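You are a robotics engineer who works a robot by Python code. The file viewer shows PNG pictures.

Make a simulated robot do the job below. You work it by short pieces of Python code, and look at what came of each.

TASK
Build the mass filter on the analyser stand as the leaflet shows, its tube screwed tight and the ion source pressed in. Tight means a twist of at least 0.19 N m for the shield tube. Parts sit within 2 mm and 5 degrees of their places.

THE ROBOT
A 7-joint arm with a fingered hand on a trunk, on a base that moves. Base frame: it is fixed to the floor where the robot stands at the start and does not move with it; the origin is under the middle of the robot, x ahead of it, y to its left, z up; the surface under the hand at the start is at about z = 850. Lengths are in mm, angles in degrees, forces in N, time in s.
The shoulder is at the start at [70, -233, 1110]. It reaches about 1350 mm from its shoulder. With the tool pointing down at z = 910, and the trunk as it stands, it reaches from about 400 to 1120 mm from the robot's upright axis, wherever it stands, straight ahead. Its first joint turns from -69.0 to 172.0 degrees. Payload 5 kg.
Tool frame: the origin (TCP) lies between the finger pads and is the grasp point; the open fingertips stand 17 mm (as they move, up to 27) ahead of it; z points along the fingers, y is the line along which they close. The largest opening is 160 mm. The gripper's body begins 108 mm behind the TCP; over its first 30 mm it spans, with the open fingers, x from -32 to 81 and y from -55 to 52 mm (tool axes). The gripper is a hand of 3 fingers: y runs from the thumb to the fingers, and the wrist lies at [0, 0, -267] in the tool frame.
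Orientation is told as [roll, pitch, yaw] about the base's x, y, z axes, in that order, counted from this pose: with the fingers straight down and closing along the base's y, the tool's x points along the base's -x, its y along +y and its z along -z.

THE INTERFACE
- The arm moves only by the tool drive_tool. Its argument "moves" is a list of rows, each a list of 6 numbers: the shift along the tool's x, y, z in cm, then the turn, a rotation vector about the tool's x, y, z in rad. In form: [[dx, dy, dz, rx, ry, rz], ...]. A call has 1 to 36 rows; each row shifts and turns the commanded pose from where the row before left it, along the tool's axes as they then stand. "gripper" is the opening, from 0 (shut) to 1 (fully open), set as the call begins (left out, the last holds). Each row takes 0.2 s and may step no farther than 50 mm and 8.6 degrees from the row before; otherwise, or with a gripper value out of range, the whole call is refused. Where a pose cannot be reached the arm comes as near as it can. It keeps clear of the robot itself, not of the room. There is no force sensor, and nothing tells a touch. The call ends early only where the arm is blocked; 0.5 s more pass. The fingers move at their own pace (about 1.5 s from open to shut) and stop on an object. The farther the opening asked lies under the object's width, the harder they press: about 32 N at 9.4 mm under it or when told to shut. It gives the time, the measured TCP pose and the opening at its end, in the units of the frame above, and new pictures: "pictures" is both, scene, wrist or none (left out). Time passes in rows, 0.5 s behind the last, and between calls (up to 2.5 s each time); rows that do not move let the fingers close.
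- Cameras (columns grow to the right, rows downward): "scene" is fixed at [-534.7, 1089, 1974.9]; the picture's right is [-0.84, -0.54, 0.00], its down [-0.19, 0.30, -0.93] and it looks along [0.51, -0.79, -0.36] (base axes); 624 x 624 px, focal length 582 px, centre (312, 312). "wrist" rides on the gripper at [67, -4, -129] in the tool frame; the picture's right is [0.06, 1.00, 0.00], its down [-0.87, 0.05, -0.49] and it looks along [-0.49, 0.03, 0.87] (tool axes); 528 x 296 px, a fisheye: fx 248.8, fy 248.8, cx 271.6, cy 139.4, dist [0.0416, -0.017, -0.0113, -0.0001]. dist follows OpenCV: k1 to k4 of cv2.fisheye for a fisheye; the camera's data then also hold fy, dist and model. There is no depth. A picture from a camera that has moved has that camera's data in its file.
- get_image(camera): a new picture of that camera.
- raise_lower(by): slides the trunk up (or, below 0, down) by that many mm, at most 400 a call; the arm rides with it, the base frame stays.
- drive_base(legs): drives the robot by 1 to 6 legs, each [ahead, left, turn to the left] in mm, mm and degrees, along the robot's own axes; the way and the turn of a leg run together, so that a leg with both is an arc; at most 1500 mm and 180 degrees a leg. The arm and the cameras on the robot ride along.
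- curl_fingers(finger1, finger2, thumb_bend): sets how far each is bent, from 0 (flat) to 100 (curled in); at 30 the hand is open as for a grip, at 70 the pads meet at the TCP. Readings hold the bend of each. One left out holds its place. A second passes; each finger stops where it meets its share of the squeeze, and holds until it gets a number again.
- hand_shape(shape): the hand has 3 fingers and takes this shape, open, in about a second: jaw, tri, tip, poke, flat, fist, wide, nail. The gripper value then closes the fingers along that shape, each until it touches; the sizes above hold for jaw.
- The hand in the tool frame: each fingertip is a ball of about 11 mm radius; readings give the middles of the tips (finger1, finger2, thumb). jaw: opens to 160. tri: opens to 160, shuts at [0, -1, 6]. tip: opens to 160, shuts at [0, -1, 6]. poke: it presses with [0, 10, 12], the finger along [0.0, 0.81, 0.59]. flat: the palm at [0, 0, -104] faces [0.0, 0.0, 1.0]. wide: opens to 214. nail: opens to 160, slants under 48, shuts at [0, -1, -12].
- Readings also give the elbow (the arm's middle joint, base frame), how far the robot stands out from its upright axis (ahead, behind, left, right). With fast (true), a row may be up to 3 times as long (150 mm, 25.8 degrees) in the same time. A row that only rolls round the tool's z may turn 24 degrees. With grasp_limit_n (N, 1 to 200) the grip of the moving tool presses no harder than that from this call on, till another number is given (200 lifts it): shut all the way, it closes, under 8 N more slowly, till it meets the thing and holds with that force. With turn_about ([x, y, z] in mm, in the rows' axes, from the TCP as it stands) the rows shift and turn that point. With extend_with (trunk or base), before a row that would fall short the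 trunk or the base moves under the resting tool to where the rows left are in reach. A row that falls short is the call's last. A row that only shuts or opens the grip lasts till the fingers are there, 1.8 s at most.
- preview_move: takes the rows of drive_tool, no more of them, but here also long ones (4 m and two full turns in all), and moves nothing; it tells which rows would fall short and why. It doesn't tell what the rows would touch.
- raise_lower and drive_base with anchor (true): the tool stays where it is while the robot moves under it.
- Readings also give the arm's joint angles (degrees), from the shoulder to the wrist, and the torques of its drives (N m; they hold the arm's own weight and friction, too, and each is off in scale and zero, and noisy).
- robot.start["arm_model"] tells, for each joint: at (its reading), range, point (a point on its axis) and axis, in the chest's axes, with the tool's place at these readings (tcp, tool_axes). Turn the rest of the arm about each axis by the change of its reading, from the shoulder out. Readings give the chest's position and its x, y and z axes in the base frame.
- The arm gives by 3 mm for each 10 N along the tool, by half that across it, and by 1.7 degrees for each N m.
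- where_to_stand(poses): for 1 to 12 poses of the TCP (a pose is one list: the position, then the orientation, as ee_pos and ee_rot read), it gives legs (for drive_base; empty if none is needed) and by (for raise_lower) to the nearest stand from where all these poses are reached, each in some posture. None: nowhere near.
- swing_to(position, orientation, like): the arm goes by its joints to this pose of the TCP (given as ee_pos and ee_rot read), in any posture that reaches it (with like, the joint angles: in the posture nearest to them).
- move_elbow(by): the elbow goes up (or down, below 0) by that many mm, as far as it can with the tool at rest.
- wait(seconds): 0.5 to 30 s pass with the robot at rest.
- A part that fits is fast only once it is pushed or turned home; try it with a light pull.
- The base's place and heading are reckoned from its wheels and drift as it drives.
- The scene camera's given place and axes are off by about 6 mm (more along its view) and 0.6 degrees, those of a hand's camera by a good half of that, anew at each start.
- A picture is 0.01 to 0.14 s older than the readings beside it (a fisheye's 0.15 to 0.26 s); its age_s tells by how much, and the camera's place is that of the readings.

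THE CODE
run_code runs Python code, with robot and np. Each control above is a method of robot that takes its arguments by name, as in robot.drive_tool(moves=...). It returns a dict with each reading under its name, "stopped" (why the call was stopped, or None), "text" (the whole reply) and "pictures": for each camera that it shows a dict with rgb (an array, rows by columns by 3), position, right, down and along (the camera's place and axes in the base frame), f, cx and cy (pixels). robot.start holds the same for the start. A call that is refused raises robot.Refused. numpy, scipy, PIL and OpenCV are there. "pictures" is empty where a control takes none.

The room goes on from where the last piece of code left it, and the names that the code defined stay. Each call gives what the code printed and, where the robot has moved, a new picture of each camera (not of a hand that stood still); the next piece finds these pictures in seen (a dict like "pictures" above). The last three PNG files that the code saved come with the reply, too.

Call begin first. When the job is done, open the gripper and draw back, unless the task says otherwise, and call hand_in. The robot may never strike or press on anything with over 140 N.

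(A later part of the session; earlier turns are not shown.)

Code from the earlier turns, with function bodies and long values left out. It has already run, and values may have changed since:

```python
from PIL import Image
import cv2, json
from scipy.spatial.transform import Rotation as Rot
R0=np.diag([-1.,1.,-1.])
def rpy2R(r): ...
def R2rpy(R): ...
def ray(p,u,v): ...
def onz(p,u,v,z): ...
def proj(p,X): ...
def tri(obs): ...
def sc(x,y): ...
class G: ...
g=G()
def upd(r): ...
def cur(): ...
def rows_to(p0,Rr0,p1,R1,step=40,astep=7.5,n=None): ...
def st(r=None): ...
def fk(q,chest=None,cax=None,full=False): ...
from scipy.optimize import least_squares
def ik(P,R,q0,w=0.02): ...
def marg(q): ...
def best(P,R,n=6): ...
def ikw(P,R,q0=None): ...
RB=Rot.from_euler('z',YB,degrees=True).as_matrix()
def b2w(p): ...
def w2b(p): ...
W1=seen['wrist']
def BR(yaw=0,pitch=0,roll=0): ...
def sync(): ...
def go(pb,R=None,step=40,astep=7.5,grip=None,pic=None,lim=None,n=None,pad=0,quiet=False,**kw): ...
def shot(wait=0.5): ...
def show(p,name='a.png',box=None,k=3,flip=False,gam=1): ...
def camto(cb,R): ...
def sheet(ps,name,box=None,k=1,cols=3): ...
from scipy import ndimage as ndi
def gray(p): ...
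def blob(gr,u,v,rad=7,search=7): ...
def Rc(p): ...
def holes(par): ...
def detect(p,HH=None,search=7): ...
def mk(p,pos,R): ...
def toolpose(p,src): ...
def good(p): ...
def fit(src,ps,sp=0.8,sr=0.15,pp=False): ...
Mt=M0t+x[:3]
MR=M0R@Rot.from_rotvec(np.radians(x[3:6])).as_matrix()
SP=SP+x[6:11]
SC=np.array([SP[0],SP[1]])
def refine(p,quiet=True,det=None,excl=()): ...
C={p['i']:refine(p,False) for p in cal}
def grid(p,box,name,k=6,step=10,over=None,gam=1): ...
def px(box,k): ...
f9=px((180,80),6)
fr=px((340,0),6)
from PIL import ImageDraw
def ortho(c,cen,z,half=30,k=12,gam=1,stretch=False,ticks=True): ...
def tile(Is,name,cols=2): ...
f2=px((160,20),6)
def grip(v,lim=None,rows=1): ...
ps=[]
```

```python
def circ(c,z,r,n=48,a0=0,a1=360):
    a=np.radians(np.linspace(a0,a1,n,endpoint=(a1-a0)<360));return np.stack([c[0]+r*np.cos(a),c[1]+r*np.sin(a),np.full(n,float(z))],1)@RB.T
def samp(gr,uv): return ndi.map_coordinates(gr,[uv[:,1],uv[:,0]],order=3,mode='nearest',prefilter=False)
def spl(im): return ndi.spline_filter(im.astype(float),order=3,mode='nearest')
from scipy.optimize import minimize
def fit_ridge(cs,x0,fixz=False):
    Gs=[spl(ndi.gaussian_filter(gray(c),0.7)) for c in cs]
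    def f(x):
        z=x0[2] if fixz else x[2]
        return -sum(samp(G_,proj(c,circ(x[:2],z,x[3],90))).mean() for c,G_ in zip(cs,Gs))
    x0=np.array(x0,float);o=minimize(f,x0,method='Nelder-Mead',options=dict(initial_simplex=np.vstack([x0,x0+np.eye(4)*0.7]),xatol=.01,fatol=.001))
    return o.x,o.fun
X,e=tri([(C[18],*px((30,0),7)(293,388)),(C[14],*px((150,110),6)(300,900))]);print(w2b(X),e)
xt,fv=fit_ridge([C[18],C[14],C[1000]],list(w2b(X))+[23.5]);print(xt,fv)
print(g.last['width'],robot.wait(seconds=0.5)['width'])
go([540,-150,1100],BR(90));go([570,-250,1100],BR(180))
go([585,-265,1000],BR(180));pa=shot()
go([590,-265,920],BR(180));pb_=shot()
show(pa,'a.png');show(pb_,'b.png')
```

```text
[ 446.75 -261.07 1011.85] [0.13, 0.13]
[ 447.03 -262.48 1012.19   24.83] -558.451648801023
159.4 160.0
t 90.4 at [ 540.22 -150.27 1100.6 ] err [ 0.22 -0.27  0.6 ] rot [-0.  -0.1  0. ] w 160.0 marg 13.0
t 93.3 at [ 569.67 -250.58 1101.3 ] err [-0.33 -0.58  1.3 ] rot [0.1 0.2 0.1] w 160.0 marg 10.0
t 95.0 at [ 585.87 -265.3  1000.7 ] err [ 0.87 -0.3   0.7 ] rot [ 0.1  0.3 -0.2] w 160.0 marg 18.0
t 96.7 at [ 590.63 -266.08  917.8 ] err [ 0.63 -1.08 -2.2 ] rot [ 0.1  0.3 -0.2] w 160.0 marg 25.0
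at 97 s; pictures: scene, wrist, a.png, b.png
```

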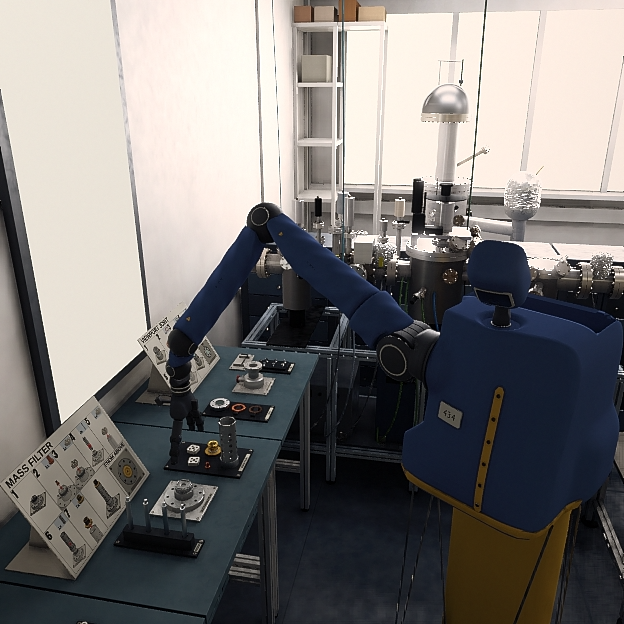

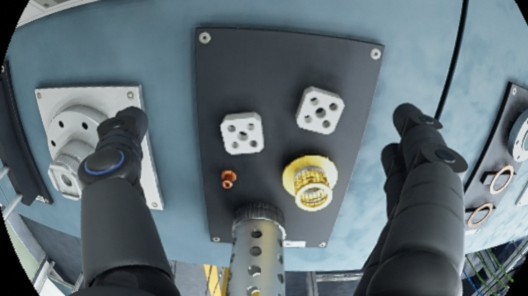

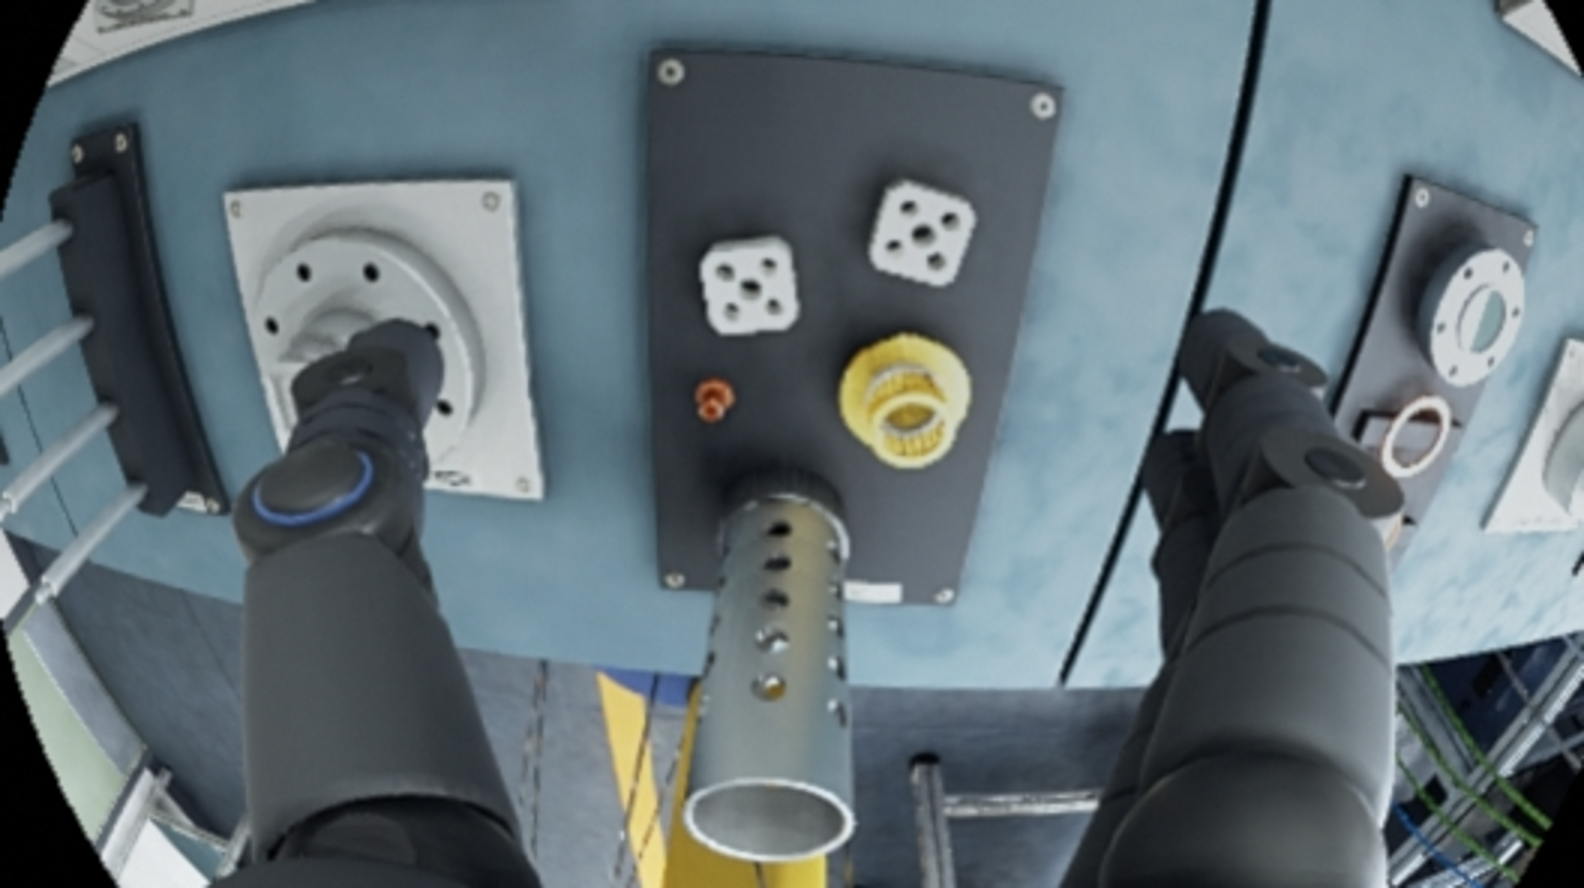

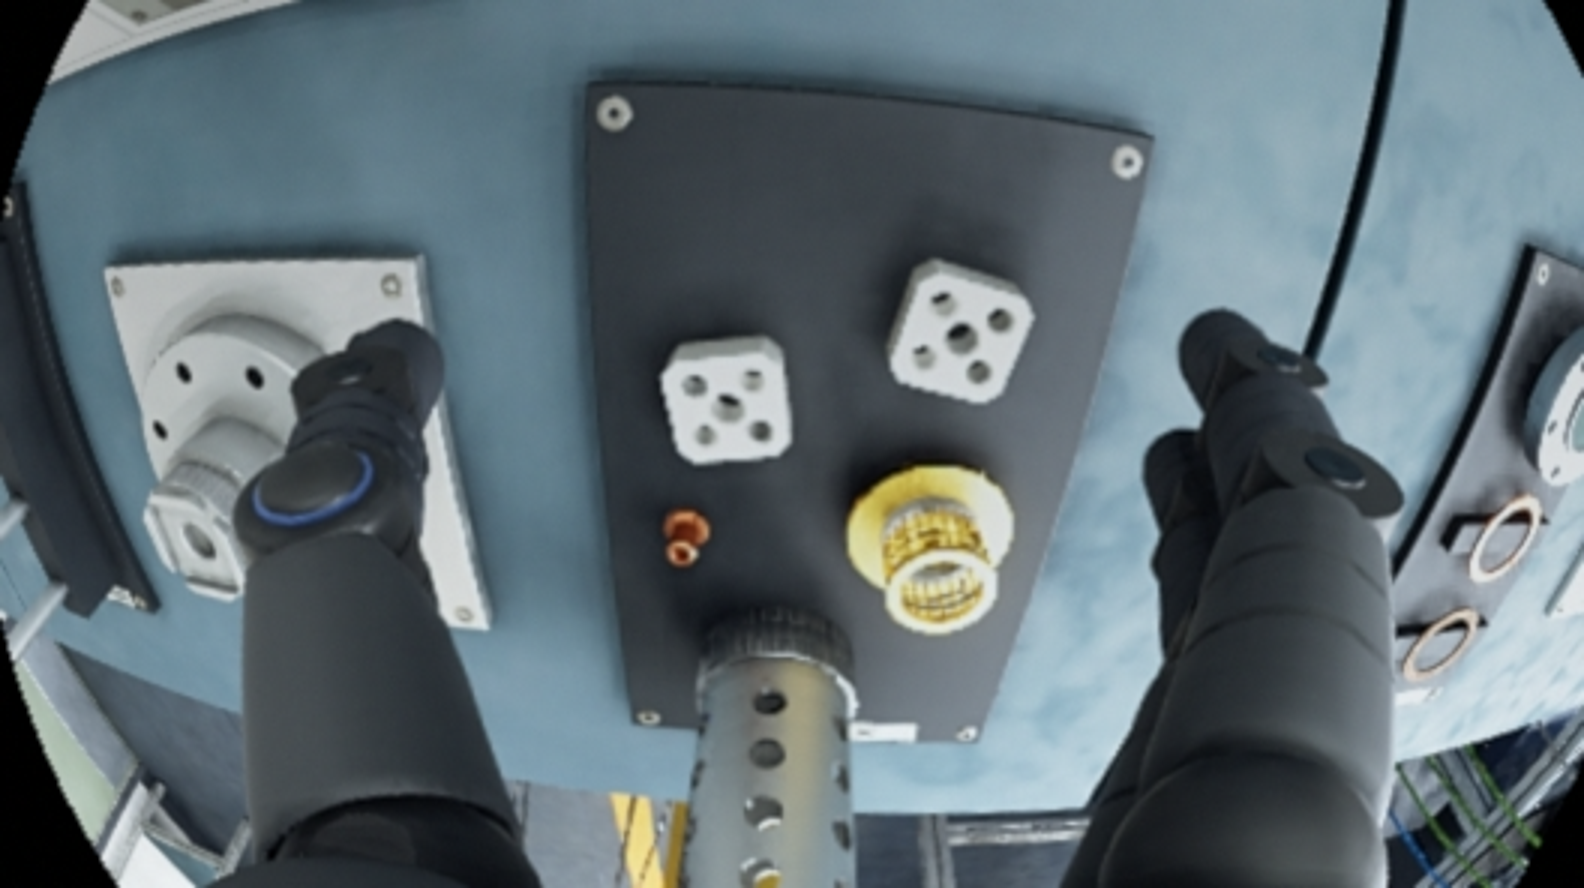

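```python
def bblob(gr,u,v,rad,search=3):
    H,W=gr.shape;ui,vi=int(round(u)),int(round(v))
    for it in range(4):
        if ui<rad or vi<rad or ui>W-rad-1 or vi>H-rad-1: return None
        sub=gr[vi-rad:vi+rad+1,ui-rad:ui+rad+1];yy,xx=np.mgrid[-rad:rad+1,-rad:rad+1];rr=np.hypot(xx,yy)
        ring=(rr>rad-1.2)&(rr<=rad+.3);bg=np.percentile(sub[ring],30);mx=sub[rr<rad-1].max()
        if mx-bg<50: return None
        t=(sub-bg)/(mx-bg);lab,nl=ndi.label(t>0.45)
        cand=[(np.hypot(*(np.array(ndi.center_of_mass(lab==l))-rad)),l) for l in range(1,nl+1) if (lab==l).sum()>4]
        if not cand: return None
        m=ndi.binary_fill_holes(lab==min(cand)[1]);w=np.clip((t-0.25)/0.4,0,1)*ndi.binary_dilation(m);w[ndi.binary_erosion(m)]=1
        cu,cv=ui+(w*xx).sum()/w.sum(),vi+(w*yy).sum()/w.sum()
        edge=m[0].any() or m[-1].any() or m[:,0].any() or m[:,-1].any()
        ui,vi=int(round(cu)),int(round(cv))
    if edge or np.hypot(cu-u,cv-v)>search: return None
    return cu,cv,w.sum()
C[pa['i']]=refine(pa,False);C[pb_['i']]=refine(pb_,False)
ca,cb=C[pa['i']],C[pb_['i']];f3=px((0,0),3)
SCR=[onz(ca,*f3(*uv),856) for uv in [(670,72),(1043,106),(674,580),(944,597)]]+[onz(C[18],*fr(*uv),856) for uv in [(256,149),(414,186),(76,927)]]+[onz(ca,*f3(77,153),856)]
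SCR=np.array(SCR);print(SCR@RB)
def detect_scr(c,search=3):
    gr=gray(c);out={}
    for k,(u,v) in enumerate(proj(c,SCR)):
        dist=np.linalg.norm(SCR[k]-c['position']);rad=int(np.ceil(4.5*249/dist+2))
        b=bblob(gr,u,v,rad,search)
        if b is not None:
            area=b[2]*(dist/249)**2/abs((SCR[k]-c['position'])[2]/dist)
            out[k]=b+(area,)
    return out
for i,c in C.items(): c['ds']=detect_scr(c);print(i,{k:round(v[3]) for k,v in c['ds'].items()})
for k in range(8):
    obs=[(c,*c['ds'][k][:2]) for c in C.values() if k in c['ds'] and len(c['ks'])>=5]
    if len(obs)>=2: X,e=tri(obs);print(k,w2b(X),e)
```

```text
shot 28 holes [0, 1, 7] rms 0.045 tool [ 583.45 -266.09 1000.93] vs cmd [-1.55 -1.09  0.93] rot vs cmd [ 0.13  0.37 -0.16]
shot 29 holes [0, 1, 7] rms 0.048 tool [ 588.97 -265.91  919.57] vs cmd [-1.03 -0.91 -0.43] rot vs cmd [ 0.19  0.26 -0.07]
[[ 637.47 -212.1   856.  ]
 [ 635.26 -347.24  856.  ]
 [ 401.59 -207.82  856.  ]
 [ 398.79 -343.8   856.  ]
 [ 417.64   77.93  856.  ]
 [ 418.11  122.09  856.  ]
 [ 632.74   74.46  856.  ]
 [ 633.17  119.05  856.  ]]
4 {0: 72, 1: 88, 5: 70, 6: 76}
5 {0: 76, 5: 72}
6 {1: 74, 4: 69, 5: 42}
7 {0: 73, 6: 52}
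8 {4: 67, 5: 23, 6: 68}
9 {4: 67, 5: 53, 6: 73}
10 {0: 74, 2: 61, 6: 73}
11 {0: 77, 2: 64}
12 {0: 75, 2: 66}
13 {0: 78, 2: 60}
14 {0: 68, 2: 68}
15 {0: 74, 1: 92, 6: 61}
16 {1: 68, 4: 67, 5: 67, 6: 73}
17 {0: 73, 4: 70, 5: 63}
18 {0: 78, 3: 72, 4: 70, 5: 75, 6: 79}
1000 {0: 81, 1: 84, 4: 52, 5: 68, 6: 80}
28 {0: 67, 1: 67, 2: 66, 3: 56, 6: 81, 7: 96}
29 {0: 64, 1: 64, 2: 45, 3: 60}
0 [ 637.62 -213.04  857.13] [0.13, 0.09, 0.4, 0.36, 0.41, 0.07, 0.2, 0.11, 0.31, 0.12, 0.2, 0.45]
1 [ 635.42 -347.28  856.63] [0.17, 0.12, 0.11, 0.13, 0.04]
2 [ 403.28 -209.25  857.46] [0.19, 0.07, 0.13, 0.15, 0.05]
4 [417.74  76.8  857.84] [0.3, 0.1, 0.03, 0.22, 0.2, 0.06, 0.46]
5 [418.31 119.95 859.55] [0.17, 0.36, 0.31, 1.56, 0.17, 0.85, 0.39, 0.34, 0.37]
6 [632.64  73.86 856.73] [0.4, 0.43, 0.27, 0.22, 0.29, 0.45, 0.15, 0.18, 0.24]
at 97 s; pictures: none, as the robot has not moved
```

```python
def bundle(ids):
    global Mt,MR,SCR
    ps=[C[i] for i in ids];H=holes(SP)
    dets=[{k:v for k,v in detect(c,search=2).items() if k in c['ks']} for c in ps]
    dss=[{k:v for k,v in detect_scr(c,2).items() if 58<v[3]<90} for c in ps]
    base=[toolpose(g.shots[i] if i<1000 else C[i],'avg') if i<1000 else (C[i]['TP'],C[i]['TR']) for i in ids]
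    def f(x):
        mt=Mt+x[:3];mr=MR@Rot.from_rotvec(np.radians(x[3:6])).as_matrix();S=SCR+x[6:30].reshape(8,3);res=[]
        for j,c0 in enumerate(ps):
            P,R=base[j];d=x[33+6*j:39+6*j];P=P+d[:3]+x[30:33];R=Rot.from_rotvec(np.radians(d[3:])).as_matrix()@R
            c=mk(c0,P+R@mt,R@mr)
            ks=list(dets[j]);k2=list(dss[j])
            if ks: res+=list(((proj(c,H[ks])-np.array([dets[j][k][:2] for k in ks]))/0.07).ravel())
            if k2: res+=list(((proj(c,S[k2])-np.array([dss[j][k][:2] for k in k2]))/0.2).ravel())
            res+=list(d[:3]/0.6)+list(d[3:]/0.05)
        return np.r_[res,x[:3]/3,x[3:6]/.3,x[6:30]/5,(S[:,2]-S[:,2].mean())/0.1,x[30:33]/3]
    o=least_squares(f,np.zeros(33+6*len(ps)),loss='soft_l1');x=o.x
    print('cost',o.cost,len(o.fun),'mount',x[:6],'off',x[30:33],x[33:].reshape(-1,6).std(0))
    Mt=Mt+x[:3];MR=MR@Rot.from_rotvec(np.radians(x[3:6])).as_matrix();SCR=SCR+x[6:30].reshape(8,3);g.off=x[30:33];print(Mt,SCR@RB)
bundle([i for i in C if i<1000])
def refine(p,quiet=True,excl=(),useb=True):
    P,R=toolpose(p,'avg');P=P+g.off;H=holes(SP)
    def mkc(d):
        Pn=P+d[:3];Rn=Rot.from_rotvec(np.radians(d[3:])).as_matrix()@R
        c=mk(p,Pn+Rn@Mt,Rn@MR);c['TP']=Pn;c['TR']=Rn;return c
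    d=np.zeros(6);c=mkc(d)
    det={k:v for k,v in detect(c,search=4).items() if k not in excl and 30<v[3]<52}
    if det: med=np.median([v[3] for v in det.values()]);det={k:v for k,v in det.items() if v[3]>0.86*med}
    ds={k:v for k,v in detect_scr(c,3.5).items() if 58<v[3]<90} if useb else {}
    rms=None
    for it in range(3):
        X=np.array([H[k] for k in det]+[SCR[k] for k in ds]);U=np.array([v[:2] for v in det.values()]+[v[:2] for v in ds.values()]);sg=np.array([0.07]*len(det)+[0.25]*len(ds))
        if len(X)==0: break
        f=lambda d:np.r_[((proj(mkc(d),X)-U)/sg[:,None]).ravel(),d[:3]/0.6,d[3:]/0.05]
        d=least_squares(f,d,loss='soft_l1').x;e=np.linalg.norm(proj(mkc(d),X)-U,axis=1);rms=np.sqrt(np.mean(e**2))
        j=(e/sg).argmax()
        if e[j]/sg[j]<4.5: break
        if j<len(det): det.pop(list(det)[j])
        else: ds.pop(list(ds)[j-len(det)])
    c=mkc(d);c['ks']=list(det);c['rms']=rms
    if not quiet: print('shot',p['i'],'holes',list(det),'scr',list(ds),'rms',None if rms is None else round(rms,3),'tool',w2b(c['TP']),'vs cmd',w2b(c['TP']-p['cp']),'rot vs cmd',w2b(np.degrees(Rot.from_matrix(c['TR']@p['cR'].T).as_rotvec())))
    C[p['i']]=c;return c
for i in list(C):
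    if i<1000: refine(g.shots[i],False)
tile([ortho(C[29],(559.1,-245.2),867,24,10),ortho(C[29],(584.6,-307.8),867,24,10),ortho(C[29],(509.2,-230.4),872,24,10),ortho(C[13],(559.1,-245.2),867,24,10),ortho(C[13],(584.6,-307.8),867,24,10),ortho(C[13],(509.2,-230.4),872,24,10)],'a.png',3)
```

```text
cost 74.63262555977167 467 mount [-0.25  0.3  -0.3   0.02 -0.07 -0.03] off [-0.22 -0.06 -0.17] [0.57 0.51 0.48 0.02 0.01 0.02]
[  71.73   -2.56 -129.94] [[ 637.62 -212.97  857.22]
 [ 635.35 -347.17  857.21]
 [ 403.03 -209.26  857.26]
 [ 401.32 -343.55  857.2 ]
 [ 417.68   77.18  857.23]
 [ 418.32  121.65  857.23]
 [ 632.34   73.5   857.21]
 [ 633.17  119.05  857.22]]
shot 4 holes [0, 1, 2, 3, 4, 5, 6, 7] scr [0, 1, 5, 6] rms 0.116 tool [523.1  -73.56 999.72] vs cmd [ 0.1  -0.56 -0.28] rot vs cmd [-0.03  0.05  0.17]
shot 5 holes [1, 2, 4, 5, 6, 7] scr [0, 5] rms 0.127 tool [523.08 -74.27 934.21] vs cmd [ 0.08 -1.27 -0.79] rot vs cmd [-0.08  0.07  0.16]
shot 6 holes [0, 1, 2, 3, 4, 5, 6, 7] scr [1, 4] rms 0.077 tool [515.47 -72.44 934.27] vs cmd [ 0.47  0.56 -0.73] rot vs cmd [-0.02  0.25 -0.18]
shot 7 holes [0, 1, 2, 3, 4, 5, 6, 7] scr [0] rms 0.096 tool [522.63 -72.49 964.96] vs cmd [-0.37  0.51 -0.04] rot vs cmd [0.04 0.04 0.  ]
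shot 8 holes [0, 1, 2, 3, 4, 5, 6, 7] scr [4, 6] rms 0.108 tool [521.87 -72.02 959.47] vs cmd [-1.13  0.98 -0.53] rot vs cmd [-0.08  0.12 -0.03]
shot 9 holes [0, 1, 2, 3, 4, 6, 7] scr [4, 6] rms 0.054 tool [ 529.08  -60.89 1010.48] vs cmd [-0.92 -0.89  0.48] rot vs cmd [-0.13 -0.1  -0.02]
shot 10 holes [0, 1, 2, 3, 4, 5, 6, 7] scr [0, 2, 3, 6] rms 0.223 tool [522.03 -72.95 965.42] vs cmd [-0.97  0.05  0.42] rot vs cmd [-0.23  0.08 -0.09]
shot 11 holes [0, 1, 2, 3, 4, 5, 6, 7] scr [0, 2] rms 0.102 tool [521.85 -73.36 954.5 ] vs cmd [-1.15 -0.36 -0.5 ] rot vs cmd [ 0.12 -0.08  0.01]
shot 12 holes [0, 1, 2, 3, 4, 5, 6, 7] scr [0, 2] rms 0.081 tool [520.69 -74.59 959.09] vs cmd [-1.35 -0.37 -1.11] rot vs cmd [-0.06 -0.09  0.1 ]
shot 13 holes [0, 1, 2, 3, 4, 5, 6, 7] scr [0, 2] rms 0.075 tool [521.53 -75.36 958.73] vs cmd [-0.92 -1.61  0.53] rot vs cmd [-0.05 -0.02  0.04]
shot 14 holes [0, 1, 2, 3, 4, 6, 7] scr [0, 2] rms 0.087 tool [522.59 -73.34 990.95] vs cmd [-0.41 -0.34  0.95] rot vs cmd [ 0.24  0.23 -0.05]
shot 15 holes [1, 2, 3, 5, 6] scr [0, 6] rms 0.155 tool [522.7  -73.95 971.23] vs cmd [-0.3  -0.95  1.23] rot vs cmd [-0.    0.16 -0.41]
shot 16 holes [0, 1, 2, 3, 4, 5, 6, 7] scr [1, 4, 5, 6] rms 0.084 tool [522.76 -73.42 976.41] vs cmd [-0.24 -0.42  1.41] rot vs cmd [ 0.12 -0.13  0.11]
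shot 17 holes [0, 1, 2, 3, 4, 5, 6, 7] scr [0, 4, 5] rms 0.093 tool [523.19 -73.05 975.1 ] vs cmd [ 0.19 -0.05  0.1 ] rot vs cmd [ 0.13 -0.08 -0.11]
shot 18 holes [0, 1, 2, 3, 4, 5, 6, 7] scr [0, 3, 4, 5, 6] rms 0.087 tool [ 488.45  -73.77 1071.32] vs cmd [-1.55 -0.77  1.32] rot vs cmd [-0.19 -0.09  0.01]
shot 28 holes [0, 1, 7] scr [0, 1, 2, 6] rms 0.244 tool [ 583.6  -266.26 1000.57] vs cmd [-1.4  -1.26  0.57] rot vs cmd [ 0.13  0.34 -0.16]
shot 29 holes [0, 1, 7] scr [0, 1, 3] rms 0.107 tool [ 588.77 -265.49  918.75] vs cmd [-1.23 -0.49 -1.25] rot vs cmd [ 0.18  0.26 -0.12]
at 97 s; pictures: a.png
```

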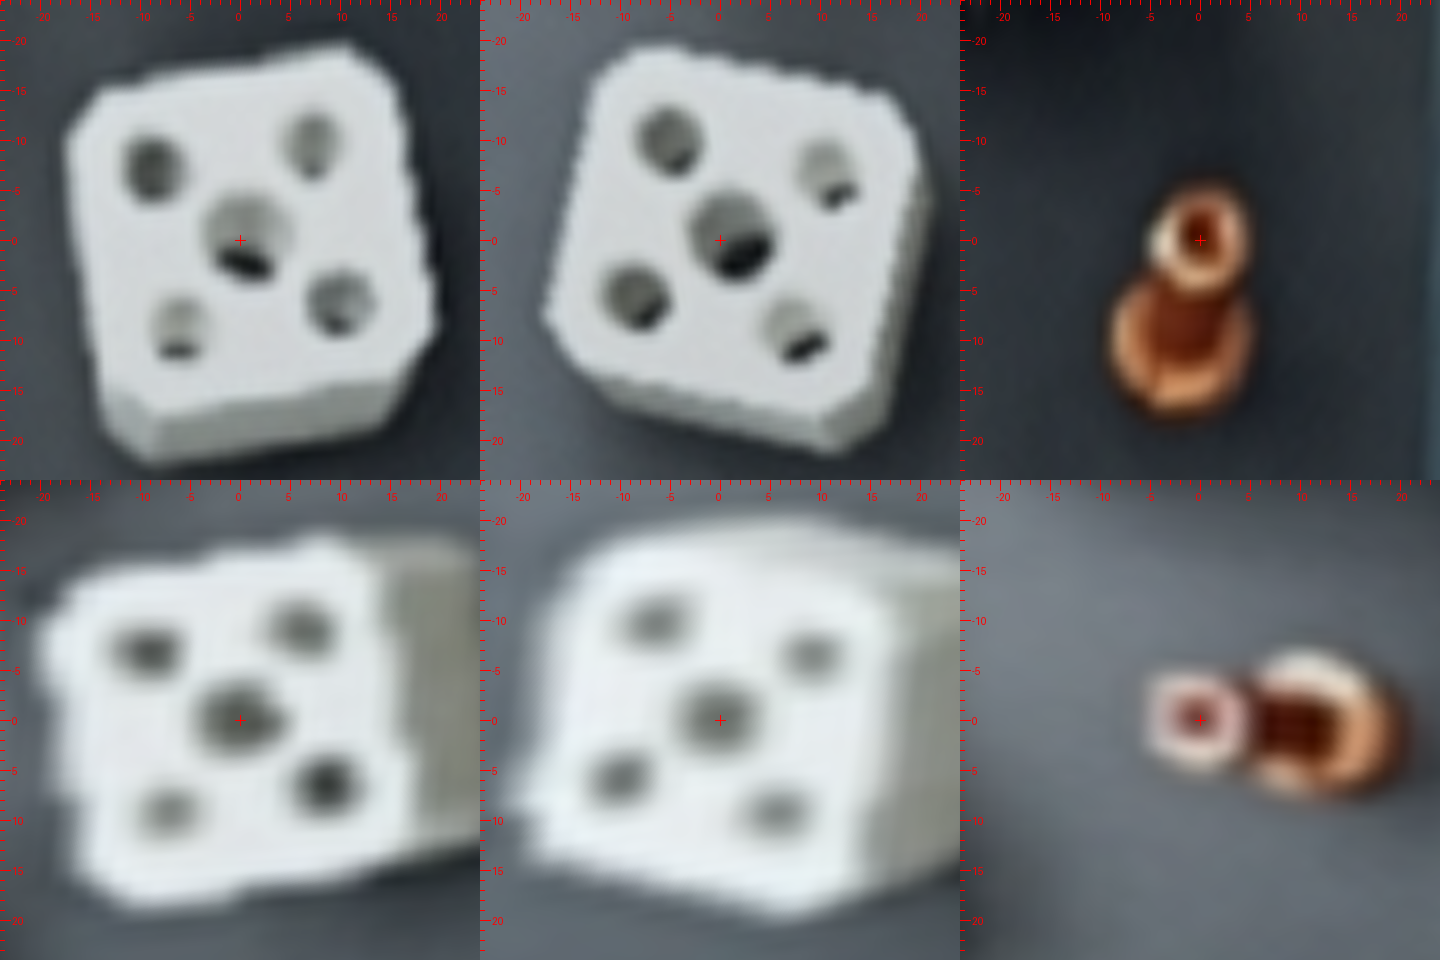

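```python
def toolcam(p): return mk(p,Mt,MR)
def sph(c,X,r,n=60):
    d=np.array(X,float)-c['position'];D=np.linalg.norm(d);d/=D;e1=np.cross(d,[0,1,0.1]);e1/=np.linalg.norm(e1);e2=np.cross(d,e1)
    a=np.linspace(0,2*np.pi,n,endpoint=False);k=r*np.sqrt(1-(r/D)**2)
    return np.array(X)-d*r*r/D+k*(np.outer(np.cos(a),e1)+np.outer(np.sin(a),e2))
Is=[]
for i in (19,20,21,22,23,26):
    p=g.shots[i];c=toolcam(p);Is.append(grid(c,(205,80,335,190),None,k=5,gam=0.6,over=[(sph(c,t,11),'lime') for t in p['tips']]))
tile(Is,'a.png',3)
```

```text
at 97 s; pictures: a.png
```

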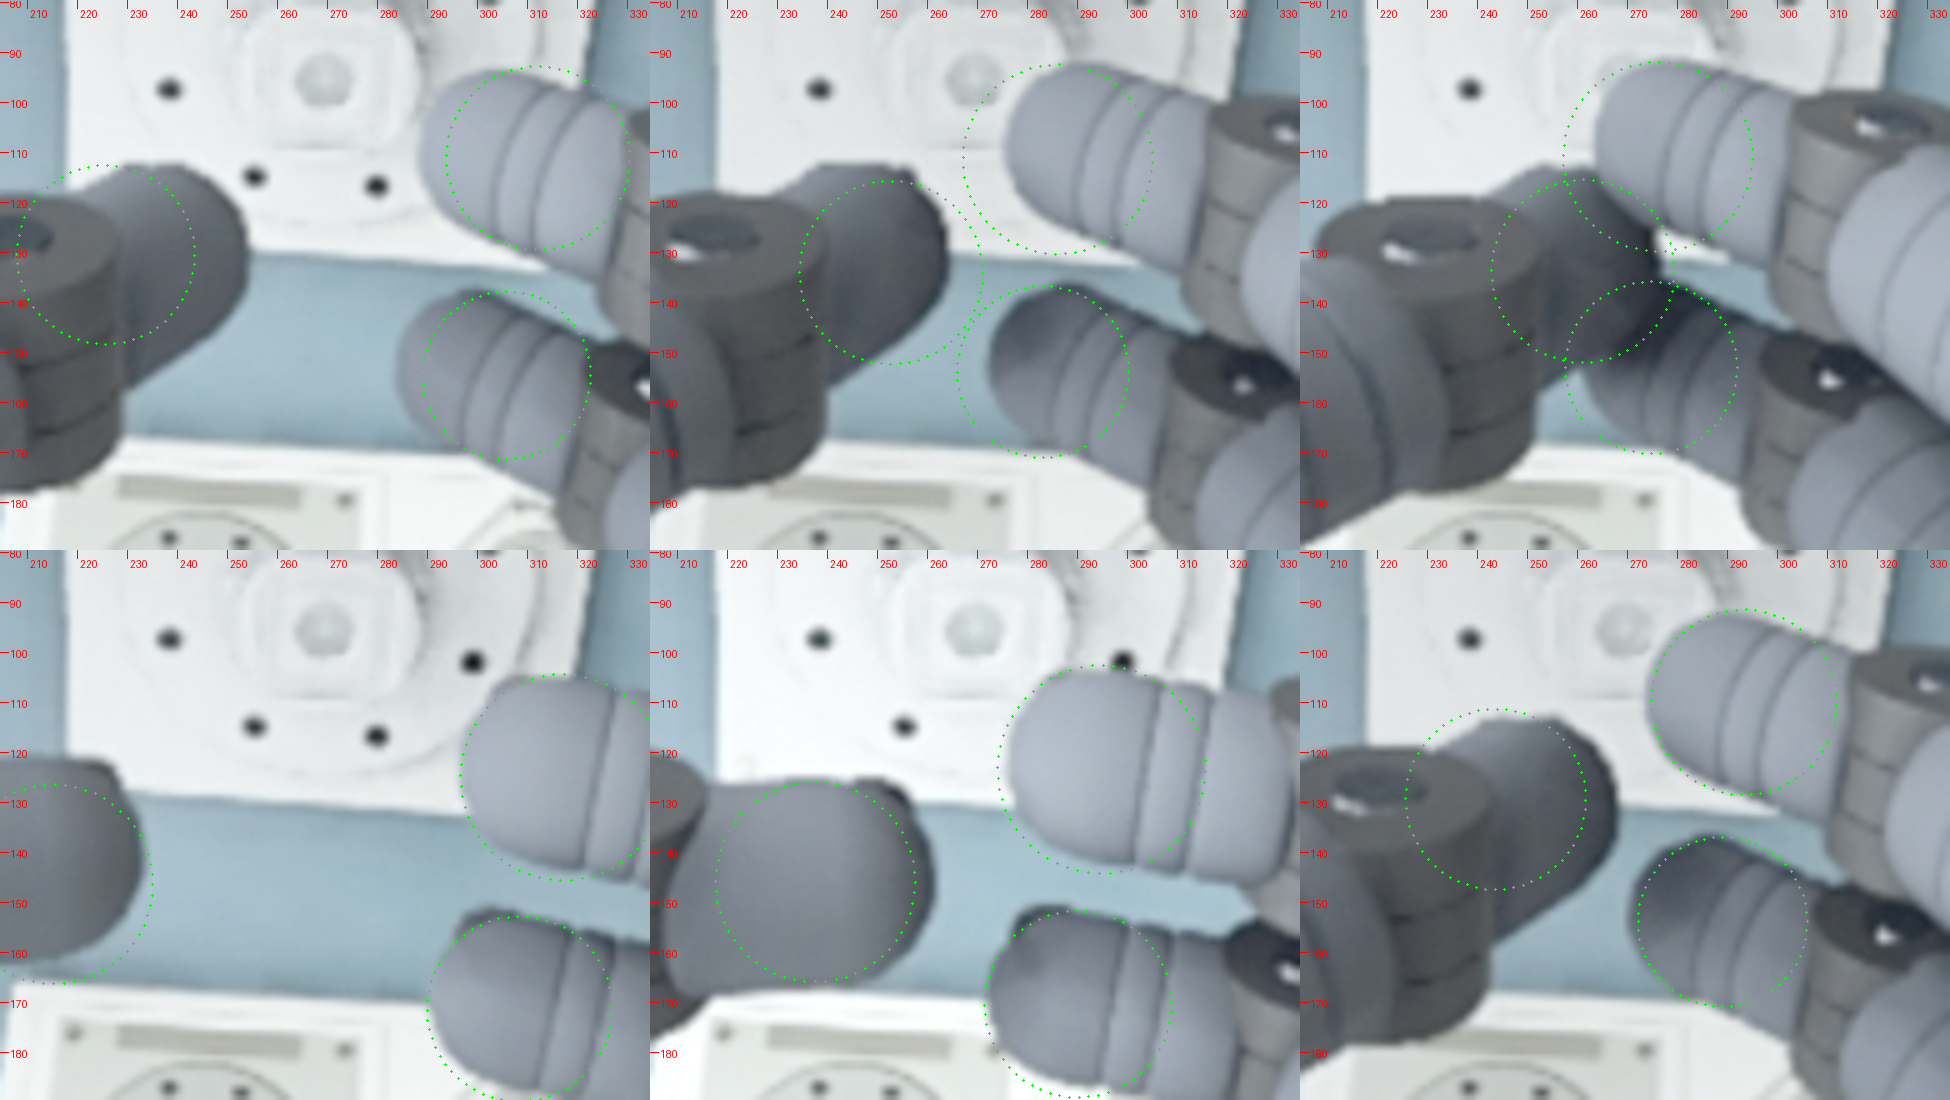

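```python
def rd(t=0.5,tag=''):
    r=upd(robot.wait(seconds=t));print(tag,'w',r['width'],'tips',r['fingertips'],'bend',r['bend']);return r
ps=[]
grip(30/160);rd(1);rd(1);ps.append(shot(0))
grip(20/160);rd(1);ps.append(shot(0))
grip(12/160);rd(1);ps.append(shot(0))
grip(8/160);rd(1);ps.append(shot(0))
r=upd(robot.curl_fingers(finger1=68,finger2=55,thumb_bend=68));print(r['fingertips']);rd(1);ps.append(shot(0))
r=upd(robot.curl_fingers(finger1=69,thumb_bend=69));print(r['fingertips']);rd(1);ps.append(shot(0))
Is=[]
for p in ps:
    c=toolcam(p);Is.append(grid(c,(205,80,335,190),None,k=5,gam=0.6,over=[(sph(c,t,11),'lime') for t in p['tips']]))
tile(Is,'a.png',3)
```

```text
grip 0.188 w 29.8 tips [[15.1, 25.3, 6.9], [-15.3, 25.4, 5.9], [-0.8, -25.5, 4.8]] bend [63.0, 62.0, 62.0] None
 w 29.8 tips [[15.1, 25.3, 6.9], [-15.3, 25.4, 5.9], [-0.8, -25.5, 4.8]] bend [63.0, 62.0, 62.0]
 w 29.8 tips [[15.1, 25.3, 6.9], [-15.3, 25.4, 5.9], [-0.8, -25.5, 4.8]] bend [63.0, 62.0, 62.0]
grip 0.125 w 18.0 tips [[14.7, 17.0, 5.8], [-15.1, 16.4, 4.6], [0.5, -16.2, 3.2]] bend [67.0, 68.0, 66.0] None
 w 20.7 tips [[15.9, 19.7, 6.0], [-15.0, 19.6, 6.5], [-0.4, -21.4, 4.9]] bend [65.0, 66.0, 65.0]
grip 0.075 w 12.0 tips [[15.1, 15.1, 5.6], [-14.1, 14.1, 5.5], [-0.6, -14.7, 4.3]] bend [68.0, 68.0, 67.0] None
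 w 12.4 tips [[15.9, 16.5, 6.7], [-14.7, 15.8, 6.0], [0.0, -17.4, 4.0]] bend [67.0, 67.0, 67.0]
grip 0.05 w 7.1 tips [[15.2, 12.1, 5.8], [-15.0, 12.7, 5.8], [-0.3, -13.1, 4.0]] bend [70.0, 69.0, 68.0] None
 w 8.3 tips [[15.1, 13.6, 6.2], [-15.4, 14.6, 5.6], [-0.1, -15.2, 3.5]] bend [68.0, 68.0, 68.0]
[[15.1, 13.6, 6.2], [-15.4, 38.9, 5.8], [-0.1, -15.2, 3.5]]
 w 18.6 tips [[15.1, 13.6, 6.2], [-14.0, 40.8, 6.3], [-0.1, -15.2, 3.5]] bend [68.0, 55.0, 68.0]
[[15.4, 12.8, 5.7], [-14.0, 40.8, 6.3], [-0.1, -15.2, 3.5]]
 w 16.1 tips [[15.4, 12.8, 5.7], [-14.0, 40.8, 6.3], [-0.1, -15.2, 3.5]] bend [69.0, 55.0, 68.0]
at 113 s; pictures: scene, wrist, a.png
```

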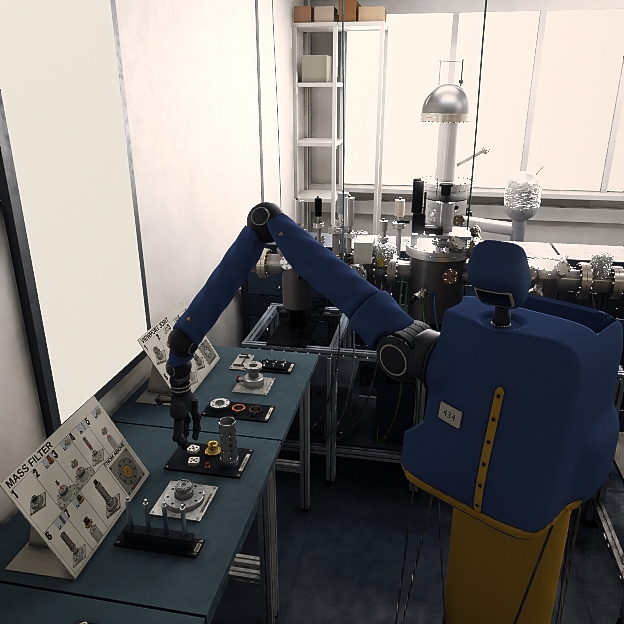

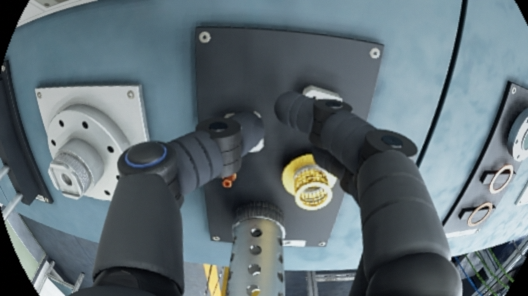

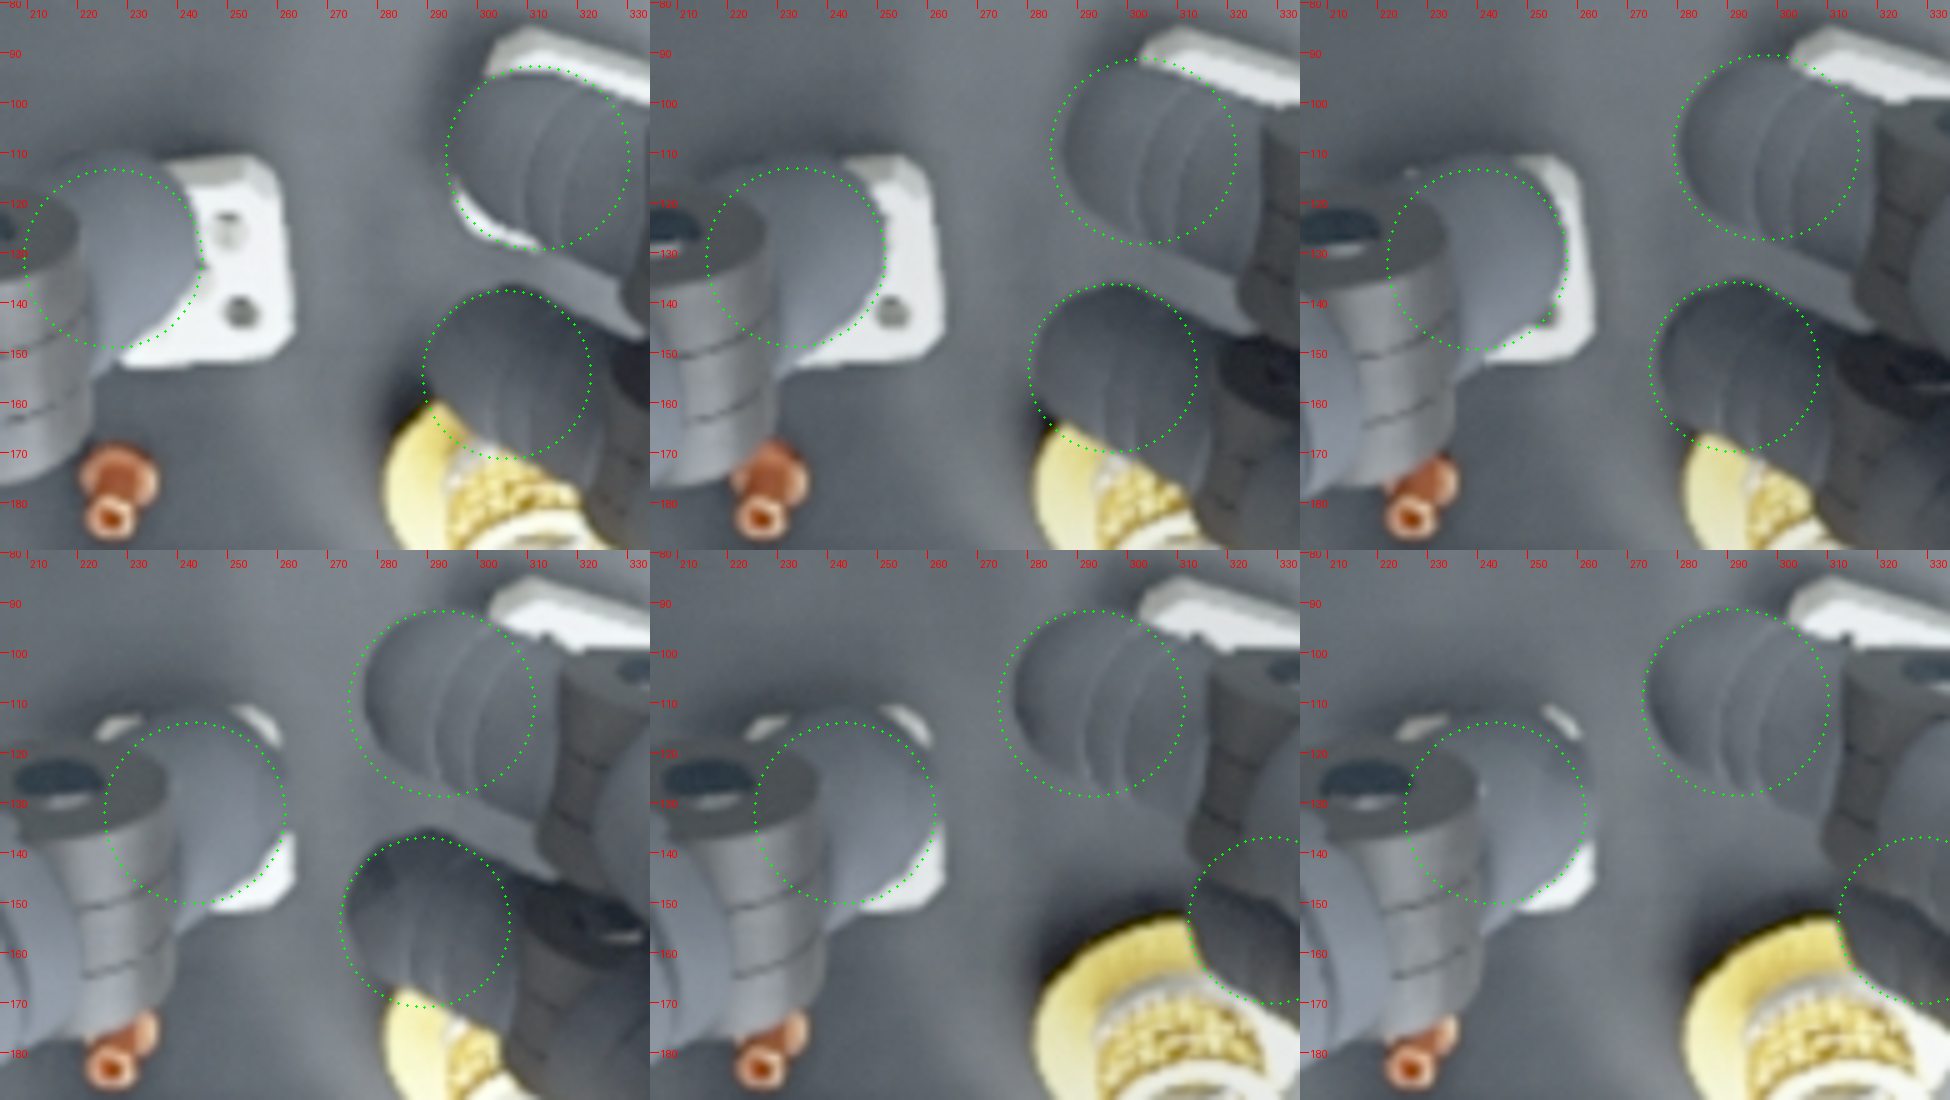

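```python
def jac(q=None):
    L=g.last;q=np.array(L['joint angles'] if q is None else q,float);c=np.array(L['chest position']);A=L['chest axes']
    P0,Rr=fk(q,c,A);J=np.zeros((6,7))
    for i in range(7):
        q2=q.copy();q2[i]+=0.01;P1,R1=fk(q2,c,A)
        J[:3,i]=(P1-P0)/1000/np.radians(.01);J[3:,i]=Rot.from_matrix(R1@Rr.T).as_rotvec()/np.radians(.01)
    return J
def tq(n=4):
    T=[]
    for i in range(n): r=upd(robot.wait(seconds=0.5));T.append(r['joint torques'])
    return np.array(T)
grip(14/160);rd(1)
go([605,-245,900],BR(180));go([605,-245,880])
T=tq(6);print(T)
T0=None
for z in (878,876,875,874,873,872,871,870):
    go([605,-245,z],quiet=True);T=tq(2).mean(0)
    if T0 is None:T0=T
    c=refine(shot(0));F=np.linalg.lstsq(jac()[:3,:4].T,(T-T0)[:4],rcond=None)[0]
    print(z,'vis',w2b(c['TP']),'ee z',g.last['ee_pos'][2],'dT',T-T0,'F',w2b(F),[t[1:] for t in g.last['fingertips']])
go([605,-245,900])
```

```text
grip 0.087 w 14.8 tips [[15.0, 16.7, 6.0], [-15.2, 17.2, 6.4], [1.2, -18.4, 4.3]] bend [67.0, 66.0, 66.0] None
 w 14.4 tips [[14.7, 18.2, 6.3], [-15.2, 17.2, 6.4], [-0.3, -19.2, 5.3]] bend [67.0, 66.0, 66.0]
t 115.9 at [ 605.87 -247.06  898.7 ] err [ 0.87 -2.06 -1.3 ] rot [ 0.   0.5 -0.2] w 14.4 marg 28.0
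t 117.2 at [ 606.52 -245.49  880.2 ] err [ 1.52 -0.49  0.2 ] rot [ 0.1  0.2 -0.2] w 14.4 marg 30.0
[[14.52 45.78 11.47 -7.19  0.09  0.17 -0.1 ]
 [15.54 46.27 11.5  -6.21  0.07  0.13 -0.06]
 [15.19 46.71 11.61 -7.24  0.04  0.1  -0.09]
 [15.04 46.77 11.44 -6.54  0.14  0.09 -0.13]
 [15.2  46.73 11.5  -6.96  0.07  0.12 -0.01]
 [14.75 46.26 12.39 -6.71  0.1   0.09 -0.06]]
878 vis [ 603.26 -245.78  877.46] ee z 877.9 dT [0. 0. 0. 0. 0. 0. 0.] F [0. 0. 0.] [[18.2, 6.3], [17.2, 6.4], [-19.2, 5.3]]
876 vis [ 603.38 -245.91  876.25] ee z 876.6 dT [-0.14  0.41  0.07  0.5   0.03 -0.04 -0.01] F [-1.15 -0.18  1.26] [[18.2, 6.3], [17.2, 6.4], [-19.2, 5.3]]
875 vis [ 603.06 -245.43  876.46] ee z 876.8 dT [-1.42 -1.89 -1.41  0.5  -0.13 -0.16  0.02] F [-0.23 -0.79 -3.19] [[18.2, 6.3], [17.2, 6.4], [-19.2, 5.3]]
874 vis [ 603.04 -245.45  876.17] ee z 877.4 dT [-2.86 -2.88 -1.75  1.44 -0.15 -0.01  0.03] F [-1.43 -0.98 -4.43] [[18.2, 6.3], [16.6, 6.0], [-19.2, 5.3]]
873 vis [ 603.01 -245.44  876.2 ] ee z 877.4 dT [-2.23 -3.72 -2.42  2.06 -0.02  0.17  0.05] F [-2.19 -0.72 -4.86] [[18.2, 6.3], [16.6, 6.0], [-19.2, 5.3]]
872 vis [ 603.02 -245.57  876.12] ee z 877.3 dT [-3.56 -5.34 -1.84  1.71  0.14  0.02 -0.03] F [-0.25  0.28 -8.9 ] [[16.9, 6.1], [16.6, 6.0], [-19.2, 5.3]]
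871 vis [ 603.04 -245.51  876.23] ee z 877.5 dT [-4.02 -7.07 -2.52  2.03  0.33 -0.21  0.03] F [  0.11   0.57 -11.76] [[17.0, 6.5], [17.9, 5.5], [-19.2, 5.3]]
870 vis [ 603.08 -245.73  876.09] ee z 877.2 dT [-3.93 -7.27 -3.33  1.95  0.47 -0.35  0.03] F [  0.04  -0.13 -12.02] [[17.0, 6.5], [17.0, 6.1], [-18.7, 4.4]]
t 132.7 at [ 603.62 -246.24  900.3 ] err [-1.38 -1.24  0.3 ] rot [ 0.1  0.2 -0.2] w 16.3 marg 28.0
at 133 s; pictures: scene, wrist
```

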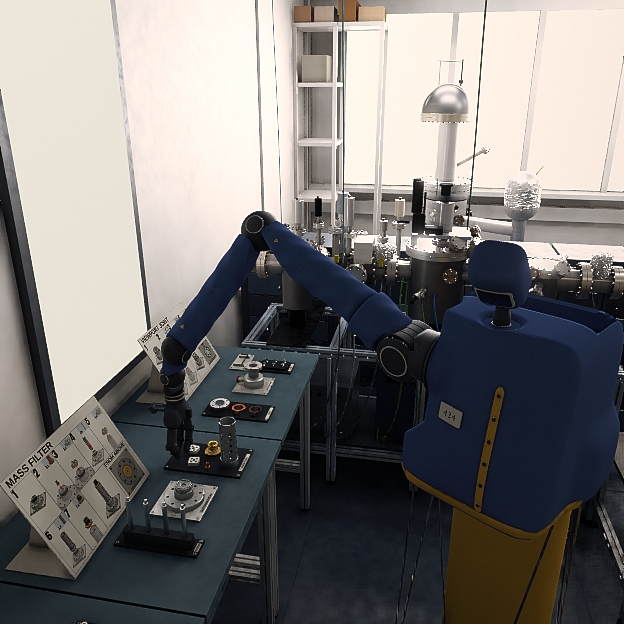

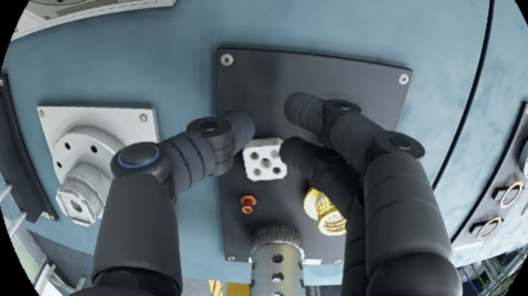

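```python
def pinchR(A,B,yaw,phi):
    a=np.array(B,float)-np.array(A,float);a/=np.linalg.norm(a)
    aw=R0@a;ah=np.array([aw[0],aw[1],0]);ah/=np.linalg.norm(ah)
    ax=np.cross(aw,ah);lev=Rot.from_rotvec(ax/max(np.linalg.norm(ax),1e-9)*np.arcsin(np.linalg.norm(ax))).as_matrix()
    # phi>0: the hand's body leans to the camera's side
    T=Rot.from_rotvec(-ah*np.radians(phi)).as_matrix()
    return RB@Rot.from_euler('z',yaw,degrees=True).as_matrix()@T@lev@R0
def gop(ptool,pb,R=None,**kw):
    R=g.cR if R is None else R
    return go(np.array(pb,float)-w2b(R@np.array(ptool,float)),R,**kw)
TH=np.array([0,-13.6,4.2]);F1=np.array([15.2,12.2,6.0]);PP=TH+0.52*(F1-TH);print(PP)
Rg=pinchR(TH,F1,205,8)
print('body',w2b(Rg@(np.array([-32,0,-108])-PP)),w2b(Rg@(np.array([-32,50,-138])-PP)),w2b(Rg@(np.array([-32,-50,-138])-PP)))
CUP=np.array([509.1,-230.3,872.5])
grip(24/160);
go([560,-235,925],Rg)
gop(PP,CUP+[12,6,35],Rg);c1=refine(shot(),False)
gop(PP,CUP+[0,0,22],Rg);c2=refine(shot(),False);st()
def cupmodel(x,h=16.5): return [(circ(x,x[2],4,24),'lime'),(circ(x,x[2]-h+4,7,32),'cyan'),(circ(x,x[2]-h,7,32),'yellow')]
def around(c,X,h=25):
    u,v=proj(c,X)[0];u=int(np.clip(u,h,528-h));v=int(np.clip(v,h,296-h));return (u-h,v-h,u+h,v+h)
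tile([grid(c,around(c,b2w(CUP-[0,0,8]),22),None,k=11,over=cupmodel(CUP)) for c in (c1,c2,C[29],C[13],C[15],C[5])],'a.png',3)
```

```text
[ 7.9  -0.18  5.14]
body [-32.66  -0.12 115.44] [-10.37 -40.43 151.18] [-53.19  49.11 139.  ]
grip 0.15 w 24.9 tips [[15.5, 21.8, 5.8], [-15.3, 22.4, 5.9], [0.1, -23.0, 4.1]] bend [64.0, 64.0, 64.0] None
t 134.5 at [ 561.97 -236.78  925.9 ] err [ 1.97 -1.78  0.9 ] rot [ 0.18  0.14 -0.24] w 24.9 marg 21.0
t 135.4 at [ 514.6  -227.01  914.2 ] err [0.41 0.01 0.89] rot [ 0.09  0.1  -0.24] w 24.9 marg 22.0
shot 44 holes [4] scr [1, 3] rms 0.264 tool [ 512.57 -227.24  914.23] vs cmd [-1.62 -0.22  0.92] rot vs cmd [ 0.12  0.09 -0.21]
t 136.4 at [ 502.6  -233.51  900.5 ] err [ 0.41 -0.49  0.19] rot [ 0.18  0.14 -0.24] w 24.9 marg 22.0
shot 45 holes [4] scr [1] rms 0.094 tool [ 500.33 -233.73  901.29] vs cmd [-1.86 -0.71  0.98] rot vs cmd [ 0.14  0.08 -0.23]
t 136.9 pos [553.5, -23.2, 900.8] rot [6.8, -5.2, -132.8] w 24.9 stop None q [-13.9, 124.7, -38.2, 117.3, -37.9, 10.2, -126.1]
at 137 s; pictures: scene, wrist, a.png
```

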